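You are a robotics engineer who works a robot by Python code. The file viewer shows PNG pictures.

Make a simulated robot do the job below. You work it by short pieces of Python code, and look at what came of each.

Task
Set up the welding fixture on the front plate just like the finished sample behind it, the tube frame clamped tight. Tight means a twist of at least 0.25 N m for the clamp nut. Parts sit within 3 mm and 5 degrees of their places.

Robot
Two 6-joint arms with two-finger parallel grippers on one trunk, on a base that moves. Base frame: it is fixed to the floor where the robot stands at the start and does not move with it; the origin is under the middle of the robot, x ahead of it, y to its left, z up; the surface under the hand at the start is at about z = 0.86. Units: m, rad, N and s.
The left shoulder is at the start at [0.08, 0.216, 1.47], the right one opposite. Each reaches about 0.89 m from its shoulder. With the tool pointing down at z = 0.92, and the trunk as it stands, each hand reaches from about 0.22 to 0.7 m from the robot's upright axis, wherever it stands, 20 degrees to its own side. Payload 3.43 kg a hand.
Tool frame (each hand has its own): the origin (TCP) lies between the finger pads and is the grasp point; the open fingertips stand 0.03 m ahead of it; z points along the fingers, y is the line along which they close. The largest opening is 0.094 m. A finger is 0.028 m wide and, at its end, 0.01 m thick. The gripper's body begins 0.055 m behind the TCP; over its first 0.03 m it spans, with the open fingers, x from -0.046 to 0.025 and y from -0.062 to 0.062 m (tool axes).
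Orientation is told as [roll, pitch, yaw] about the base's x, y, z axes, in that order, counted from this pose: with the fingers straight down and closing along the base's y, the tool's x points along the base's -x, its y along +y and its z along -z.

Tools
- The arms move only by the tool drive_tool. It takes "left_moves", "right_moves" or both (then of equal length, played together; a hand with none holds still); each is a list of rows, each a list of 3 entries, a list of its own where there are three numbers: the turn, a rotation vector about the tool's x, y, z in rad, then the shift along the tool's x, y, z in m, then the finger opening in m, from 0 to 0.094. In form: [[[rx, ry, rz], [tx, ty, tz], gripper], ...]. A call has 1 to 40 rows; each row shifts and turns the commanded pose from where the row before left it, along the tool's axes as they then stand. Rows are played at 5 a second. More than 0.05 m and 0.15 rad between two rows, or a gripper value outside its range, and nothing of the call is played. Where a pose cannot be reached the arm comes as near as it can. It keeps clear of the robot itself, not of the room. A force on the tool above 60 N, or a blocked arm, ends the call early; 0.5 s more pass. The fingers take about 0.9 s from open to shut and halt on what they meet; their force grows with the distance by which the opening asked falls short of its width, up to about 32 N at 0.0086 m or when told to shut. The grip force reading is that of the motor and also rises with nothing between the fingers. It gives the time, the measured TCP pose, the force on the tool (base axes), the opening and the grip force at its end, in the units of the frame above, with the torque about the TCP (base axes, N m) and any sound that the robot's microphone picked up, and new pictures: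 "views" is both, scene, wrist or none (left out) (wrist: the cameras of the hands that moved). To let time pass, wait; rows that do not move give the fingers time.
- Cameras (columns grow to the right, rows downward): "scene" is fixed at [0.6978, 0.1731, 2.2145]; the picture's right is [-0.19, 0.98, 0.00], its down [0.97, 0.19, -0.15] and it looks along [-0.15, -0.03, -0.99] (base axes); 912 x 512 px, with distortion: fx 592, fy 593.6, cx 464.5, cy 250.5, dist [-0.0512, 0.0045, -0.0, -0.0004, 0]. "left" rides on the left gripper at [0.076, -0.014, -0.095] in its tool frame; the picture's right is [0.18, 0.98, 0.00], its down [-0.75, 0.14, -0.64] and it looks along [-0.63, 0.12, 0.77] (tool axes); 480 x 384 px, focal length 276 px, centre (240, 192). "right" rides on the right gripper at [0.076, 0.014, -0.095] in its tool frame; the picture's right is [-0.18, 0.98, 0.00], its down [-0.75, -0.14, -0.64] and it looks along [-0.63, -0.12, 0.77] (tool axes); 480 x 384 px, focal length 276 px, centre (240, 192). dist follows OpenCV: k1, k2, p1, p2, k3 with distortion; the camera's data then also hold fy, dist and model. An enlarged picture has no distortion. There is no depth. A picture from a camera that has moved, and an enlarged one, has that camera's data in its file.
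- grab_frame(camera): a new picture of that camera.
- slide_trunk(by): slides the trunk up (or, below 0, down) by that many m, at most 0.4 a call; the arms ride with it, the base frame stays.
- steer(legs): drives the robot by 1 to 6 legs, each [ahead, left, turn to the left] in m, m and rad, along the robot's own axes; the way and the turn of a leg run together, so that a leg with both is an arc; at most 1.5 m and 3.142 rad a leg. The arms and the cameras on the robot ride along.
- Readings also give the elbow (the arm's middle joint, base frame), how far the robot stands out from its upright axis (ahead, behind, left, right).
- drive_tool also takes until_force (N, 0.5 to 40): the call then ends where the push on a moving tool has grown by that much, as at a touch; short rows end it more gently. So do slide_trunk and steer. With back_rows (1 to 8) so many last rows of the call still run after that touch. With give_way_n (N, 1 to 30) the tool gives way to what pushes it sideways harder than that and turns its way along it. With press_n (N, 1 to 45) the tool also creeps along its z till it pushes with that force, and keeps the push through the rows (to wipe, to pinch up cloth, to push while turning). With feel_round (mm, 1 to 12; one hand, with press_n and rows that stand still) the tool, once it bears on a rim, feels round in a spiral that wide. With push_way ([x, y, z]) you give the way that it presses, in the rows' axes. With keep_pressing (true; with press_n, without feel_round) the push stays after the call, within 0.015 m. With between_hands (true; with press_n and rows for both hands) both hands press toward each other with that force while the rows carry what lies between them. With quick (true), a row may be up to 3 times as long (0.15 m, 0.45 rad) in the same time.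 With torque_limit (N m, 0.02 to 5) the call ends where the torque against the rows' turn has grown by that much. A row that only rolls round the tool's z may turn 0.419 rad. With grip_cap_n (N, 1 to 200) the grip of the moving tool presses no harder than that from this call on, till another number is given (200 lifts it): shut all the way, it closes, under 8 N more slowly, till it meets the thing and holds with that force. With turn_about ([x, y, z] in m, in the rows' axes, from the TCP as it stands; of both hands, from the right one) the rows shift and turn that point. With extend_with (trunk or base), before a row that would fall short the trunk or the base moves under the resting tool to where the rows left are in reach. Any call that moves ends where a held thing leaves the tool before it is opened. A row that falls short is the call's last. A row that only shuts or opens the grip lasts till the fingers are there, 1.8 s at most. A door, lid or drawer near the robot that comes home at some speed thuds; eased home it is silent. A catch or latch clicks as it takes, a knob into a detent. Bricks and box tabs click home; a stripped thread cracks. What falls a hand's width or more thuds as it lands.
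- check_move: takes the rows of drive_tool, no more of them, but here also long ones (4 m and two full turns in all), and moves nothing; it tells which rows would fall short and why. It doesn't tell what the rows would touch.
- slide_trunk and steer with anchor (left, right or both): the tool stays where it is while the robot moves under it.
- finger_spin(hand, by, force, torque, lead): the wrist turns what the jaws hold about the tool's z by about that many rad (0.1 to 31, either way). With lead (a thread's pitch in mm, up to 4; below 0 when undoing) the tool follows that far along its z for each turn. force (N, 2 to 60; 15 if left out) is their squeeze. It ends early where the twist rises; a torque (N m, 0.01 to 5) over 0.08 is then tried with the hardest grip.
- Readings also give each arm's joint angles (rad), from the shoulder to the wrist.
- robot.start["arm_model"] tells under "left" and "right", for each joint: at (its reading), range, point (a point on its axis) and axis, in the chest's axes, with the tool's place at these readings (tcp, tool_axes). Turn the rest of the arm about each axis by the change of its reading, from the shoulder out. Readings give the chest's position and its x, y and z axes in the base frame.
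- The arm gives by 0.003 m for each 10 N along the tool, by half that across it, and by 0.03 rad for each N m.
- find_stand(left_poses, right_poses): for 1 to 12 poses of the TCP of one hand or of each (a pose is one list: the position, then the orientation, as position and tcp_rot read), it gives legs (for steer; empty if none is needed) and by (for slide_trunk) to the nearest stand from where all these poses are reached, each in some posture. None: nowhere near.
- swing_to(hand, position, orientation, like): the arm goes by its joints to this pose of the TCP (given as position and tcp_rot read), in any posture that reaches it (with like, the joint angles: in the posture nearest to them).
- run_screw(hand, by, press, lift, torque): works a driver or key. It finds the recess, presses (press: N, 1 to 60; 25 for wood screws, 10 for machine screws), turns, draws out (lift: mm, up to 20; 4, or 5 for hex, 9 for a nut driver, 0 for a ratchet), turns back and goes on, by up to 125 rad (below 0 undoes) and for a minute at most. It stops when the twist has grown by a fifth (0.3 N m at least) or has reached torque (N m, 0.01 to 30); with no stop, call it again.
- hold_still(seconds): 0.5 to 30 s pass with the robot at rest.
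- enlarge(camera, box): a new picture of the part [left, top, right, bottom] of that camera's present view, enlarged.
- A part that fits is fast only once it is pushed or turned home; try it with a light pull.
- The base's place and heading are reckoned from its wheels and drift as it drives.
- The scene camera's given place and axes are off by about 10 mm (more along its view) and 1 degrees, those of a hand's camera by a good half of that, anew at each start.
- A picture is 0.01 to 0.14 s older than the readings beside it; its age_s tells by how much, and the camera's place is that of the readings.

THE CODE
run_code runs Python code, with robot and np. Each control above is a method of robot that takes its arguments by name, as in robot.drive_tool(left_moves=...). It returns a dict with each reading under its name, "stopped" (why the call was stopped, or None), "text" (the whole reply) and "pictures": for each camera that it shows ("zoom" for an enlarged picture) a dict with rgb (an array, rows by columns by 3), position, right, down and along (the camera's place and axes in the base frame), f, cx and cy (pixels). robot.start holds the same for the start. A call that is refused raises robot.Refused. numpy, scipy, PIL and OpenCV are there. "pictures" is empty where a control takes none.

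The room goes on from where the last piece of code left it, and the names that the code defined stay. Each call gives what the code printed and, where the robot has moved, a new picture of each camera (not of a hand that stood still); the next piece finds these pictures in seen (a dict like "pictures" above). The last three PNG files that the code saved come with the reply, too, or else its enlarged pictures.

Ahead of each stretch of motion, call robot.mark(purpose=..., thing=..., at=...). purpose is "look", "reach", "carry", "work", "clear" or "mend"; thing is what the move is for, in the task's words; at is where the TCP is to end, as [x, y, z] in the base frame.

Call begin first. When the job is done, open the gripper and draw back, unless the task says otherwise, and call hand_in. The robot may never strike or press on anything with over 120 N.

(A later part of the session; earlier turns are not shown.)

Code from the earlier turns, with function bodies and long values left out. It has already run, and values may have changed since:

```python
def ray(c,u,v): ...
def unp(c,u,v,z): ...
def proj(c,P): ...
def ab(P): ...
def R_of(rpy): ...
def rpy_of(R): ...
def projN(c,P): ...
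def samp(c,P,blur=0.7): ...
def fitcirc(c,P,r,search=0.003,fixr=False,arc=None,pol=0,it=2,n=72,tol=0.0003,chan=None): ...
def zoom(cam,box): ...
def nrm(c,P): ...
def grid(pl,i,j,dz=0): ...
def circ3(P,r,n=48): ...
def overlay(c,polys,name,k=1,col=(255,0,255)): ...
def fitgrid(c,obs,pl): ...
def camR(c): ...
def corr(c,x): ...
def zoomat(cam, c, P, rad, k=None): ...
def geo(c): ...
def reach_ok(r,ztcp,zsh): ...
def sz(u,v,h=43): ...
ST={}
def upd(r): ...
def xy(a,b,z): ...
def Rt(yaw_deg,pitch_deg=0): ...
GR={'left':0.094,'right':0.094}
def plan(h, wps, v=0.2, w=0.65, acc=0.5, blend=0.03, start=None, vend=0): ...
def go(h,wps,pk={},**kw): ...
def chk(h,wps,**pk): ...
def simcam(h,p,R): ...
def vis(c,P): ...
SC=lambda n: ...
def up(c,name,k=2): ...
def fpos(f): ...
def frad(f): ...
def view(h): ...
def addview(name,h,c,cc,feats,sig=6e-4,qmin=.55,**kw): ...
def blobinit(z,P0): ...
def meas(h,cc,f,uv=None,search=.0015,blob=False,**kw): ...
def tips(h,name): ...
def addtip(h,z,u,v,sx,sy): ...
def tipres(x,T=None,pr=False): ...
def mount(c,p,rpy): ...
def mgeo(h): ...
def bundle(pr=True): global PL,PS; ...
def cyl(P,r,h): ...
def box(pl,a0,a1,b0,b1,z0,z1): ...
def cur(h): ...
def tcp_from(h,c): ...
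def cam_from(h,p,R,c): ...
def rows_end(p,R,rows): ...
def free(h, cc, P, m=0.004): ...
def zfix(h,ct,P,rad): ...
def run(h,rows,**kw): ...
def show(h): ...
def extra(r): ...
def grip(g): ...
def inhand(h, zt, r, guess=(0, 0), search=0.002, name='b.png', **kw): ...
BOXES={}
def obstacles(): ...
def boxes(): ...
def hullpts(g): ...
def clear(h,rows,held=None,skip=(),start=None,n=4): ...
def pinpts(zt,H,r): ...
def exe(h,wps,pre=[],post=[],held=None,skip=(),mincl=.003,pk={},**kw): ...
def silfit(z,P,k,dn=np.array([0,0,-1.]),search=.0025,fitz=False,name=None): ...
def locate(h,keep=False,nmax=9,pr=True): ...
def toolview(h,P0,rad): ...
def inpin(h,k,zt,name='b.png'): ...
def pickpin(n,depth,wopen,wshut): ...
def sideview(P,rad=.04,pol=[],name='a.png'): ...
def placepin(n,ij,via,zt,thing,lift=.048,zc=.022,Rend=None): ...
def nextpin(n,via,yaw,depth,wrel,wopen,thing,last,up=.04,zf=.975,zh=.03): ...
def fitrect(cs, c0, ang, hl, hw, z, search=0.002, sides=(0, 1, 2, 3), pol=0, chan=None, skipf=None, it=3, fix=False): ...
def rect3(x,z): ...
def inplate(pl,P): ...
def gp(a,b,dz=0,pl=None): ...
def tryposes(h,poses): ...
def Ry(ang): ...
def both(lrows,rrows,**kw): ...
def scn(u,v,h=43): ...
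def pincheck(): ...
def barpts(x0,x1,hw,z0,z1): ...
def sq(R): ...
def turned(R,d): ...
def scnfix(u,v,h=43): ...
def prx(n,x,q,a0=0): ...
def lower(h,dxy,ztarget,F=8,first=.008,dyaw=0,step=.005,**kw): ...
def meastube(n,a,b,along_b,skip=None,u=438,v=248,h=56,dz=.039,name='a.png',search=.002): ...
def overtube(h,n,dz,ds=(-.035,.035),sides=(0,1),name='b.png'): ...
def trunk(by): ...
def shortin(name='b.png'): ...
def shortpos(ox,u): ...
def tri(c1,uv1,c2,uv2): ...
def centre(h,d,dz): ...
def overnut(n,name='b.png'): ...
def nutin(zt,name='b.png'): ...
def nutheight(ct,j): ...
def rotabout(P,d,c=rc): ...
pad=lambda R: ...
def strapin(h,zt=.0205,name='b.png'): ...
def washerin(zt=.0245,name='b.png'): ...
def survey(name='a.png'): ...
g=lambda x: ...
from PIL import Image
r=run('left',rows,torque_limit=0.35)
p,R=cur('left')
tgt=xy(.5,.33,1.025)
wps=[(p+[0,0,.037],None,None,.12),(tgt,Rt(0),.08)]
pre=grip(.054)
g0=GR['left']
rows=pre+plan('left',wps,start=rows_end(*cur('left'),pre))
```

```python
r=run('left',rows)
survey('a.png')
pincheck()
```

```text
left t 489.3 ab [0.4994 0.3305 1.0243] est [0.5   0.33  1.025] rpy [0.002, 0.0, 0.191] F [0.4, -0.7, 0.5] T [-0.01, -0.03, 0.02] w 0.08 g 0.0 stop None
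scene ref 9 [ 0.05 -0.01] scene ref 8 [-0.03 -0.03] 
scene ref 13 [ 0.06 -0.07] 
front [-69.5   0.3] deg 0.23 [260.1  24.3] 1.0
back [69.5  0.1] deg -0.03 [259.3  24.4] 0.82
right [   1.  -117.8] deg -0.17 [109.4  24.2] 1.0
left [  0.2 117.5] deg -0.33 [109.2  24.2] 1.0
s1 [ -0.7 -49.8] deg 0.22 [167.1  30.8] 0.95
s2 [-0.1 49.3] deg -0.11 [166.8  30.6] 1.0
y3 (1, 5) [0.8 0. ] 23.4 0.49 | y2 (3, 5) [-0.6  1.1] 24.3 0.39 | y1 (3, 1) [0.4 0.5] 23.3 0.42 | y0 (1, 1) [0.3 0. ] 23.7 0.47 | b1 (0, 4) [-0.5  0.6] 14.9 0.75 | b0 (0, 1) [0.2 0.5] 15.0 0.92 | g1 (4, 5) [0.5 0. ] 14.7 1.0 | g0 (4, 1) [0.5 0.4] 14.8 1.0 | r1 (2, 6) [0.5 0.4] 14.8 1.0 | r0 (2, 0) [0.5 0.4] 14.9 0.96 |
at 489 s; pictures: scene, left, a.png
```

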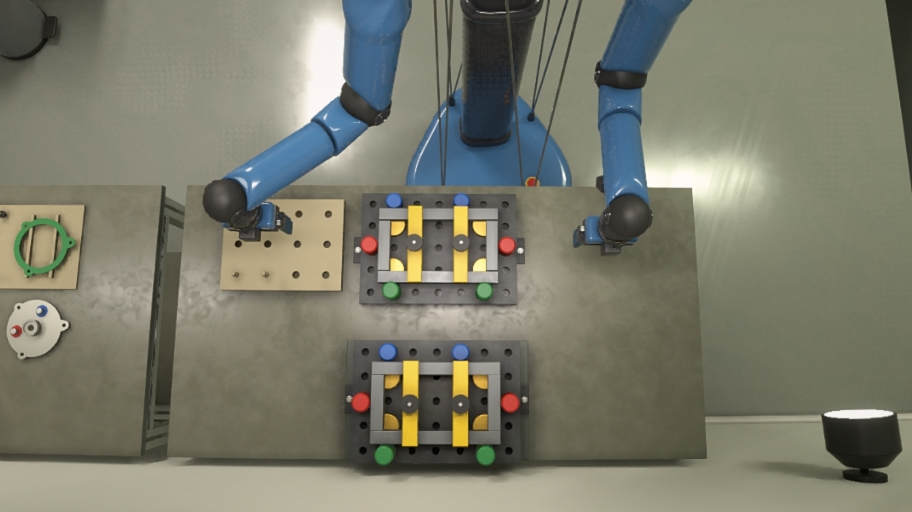

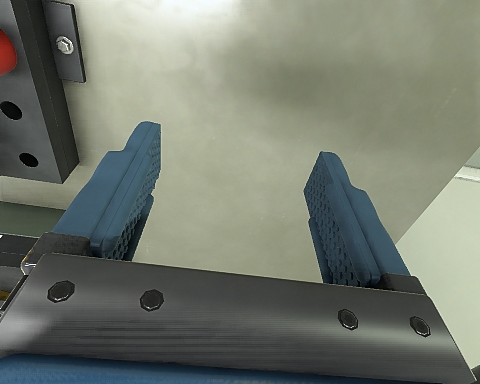

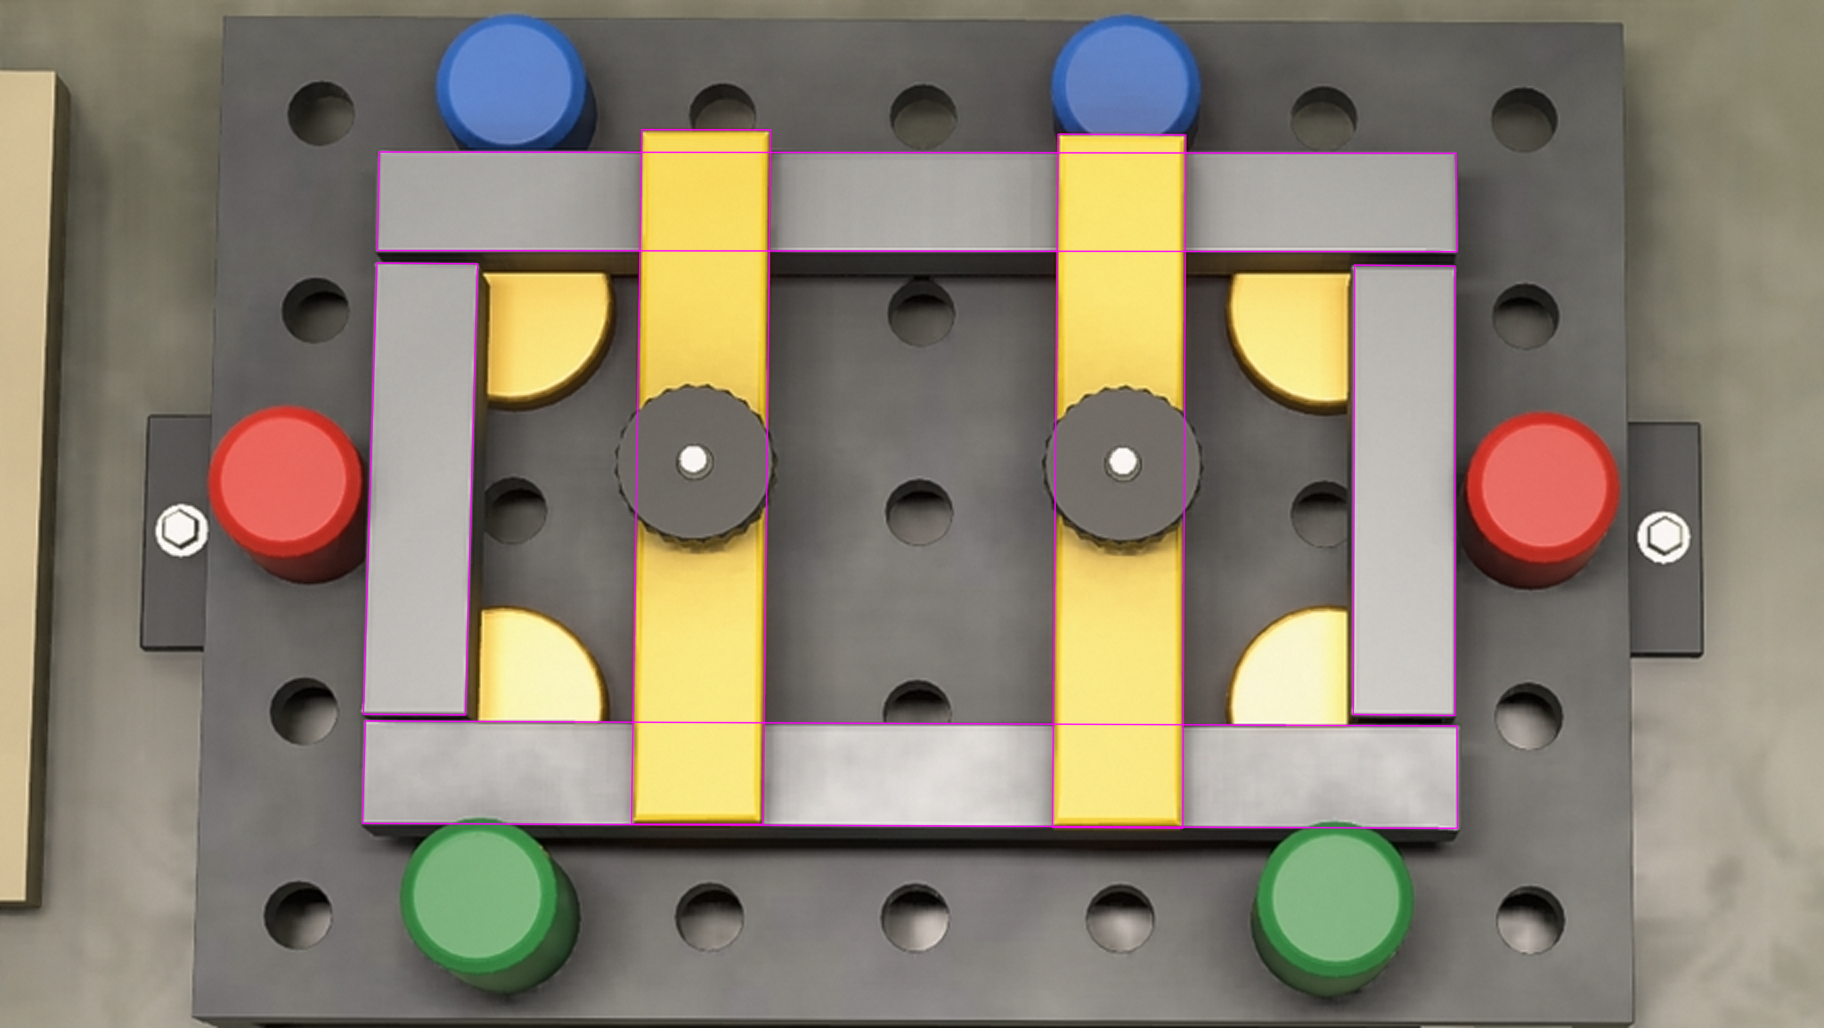

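```python
r=robot.enlarge(camera='scene',box=[300,180,580,480])
Image.fromarray(r['pictures']['zoom']['rgb']).save('final_both.png')
r=robot.enlarge(camera='scene',box=[335,330,540,475])
Image.fromarray(r['pictures']['zoom']['rgb']).save('final_sample.png')
r=robot.enlarge(camera='scene',box=[205,180,365,305])
Image.fromarray(r['pictures']['zoom']['rgb']).save('final_tray.png')
```

```text
at 489 s; pictures: final_both.png, final_sample.png, final_tray.png
```

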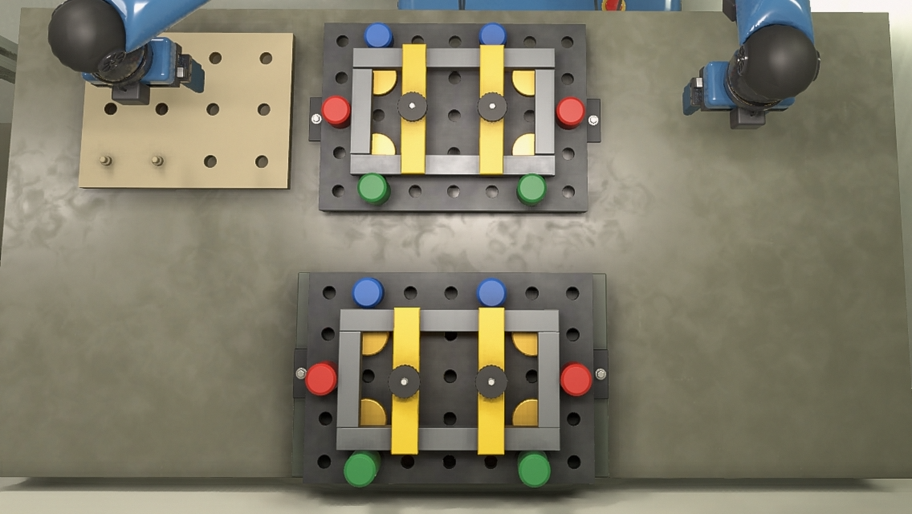

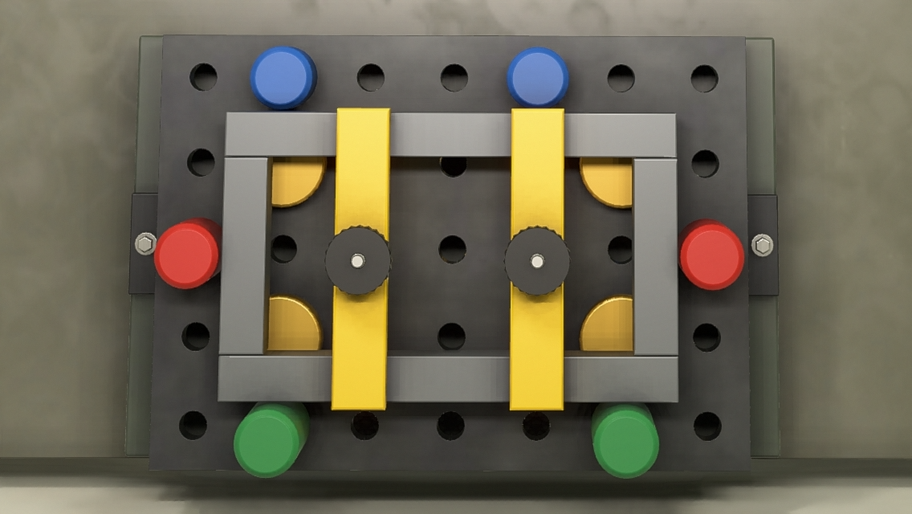

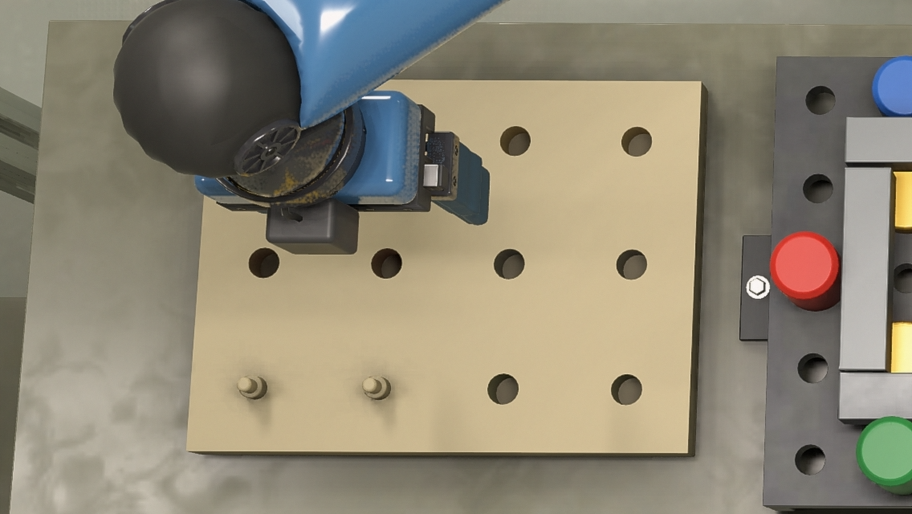

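Request:
hand_in()

```text
Handed in.
```

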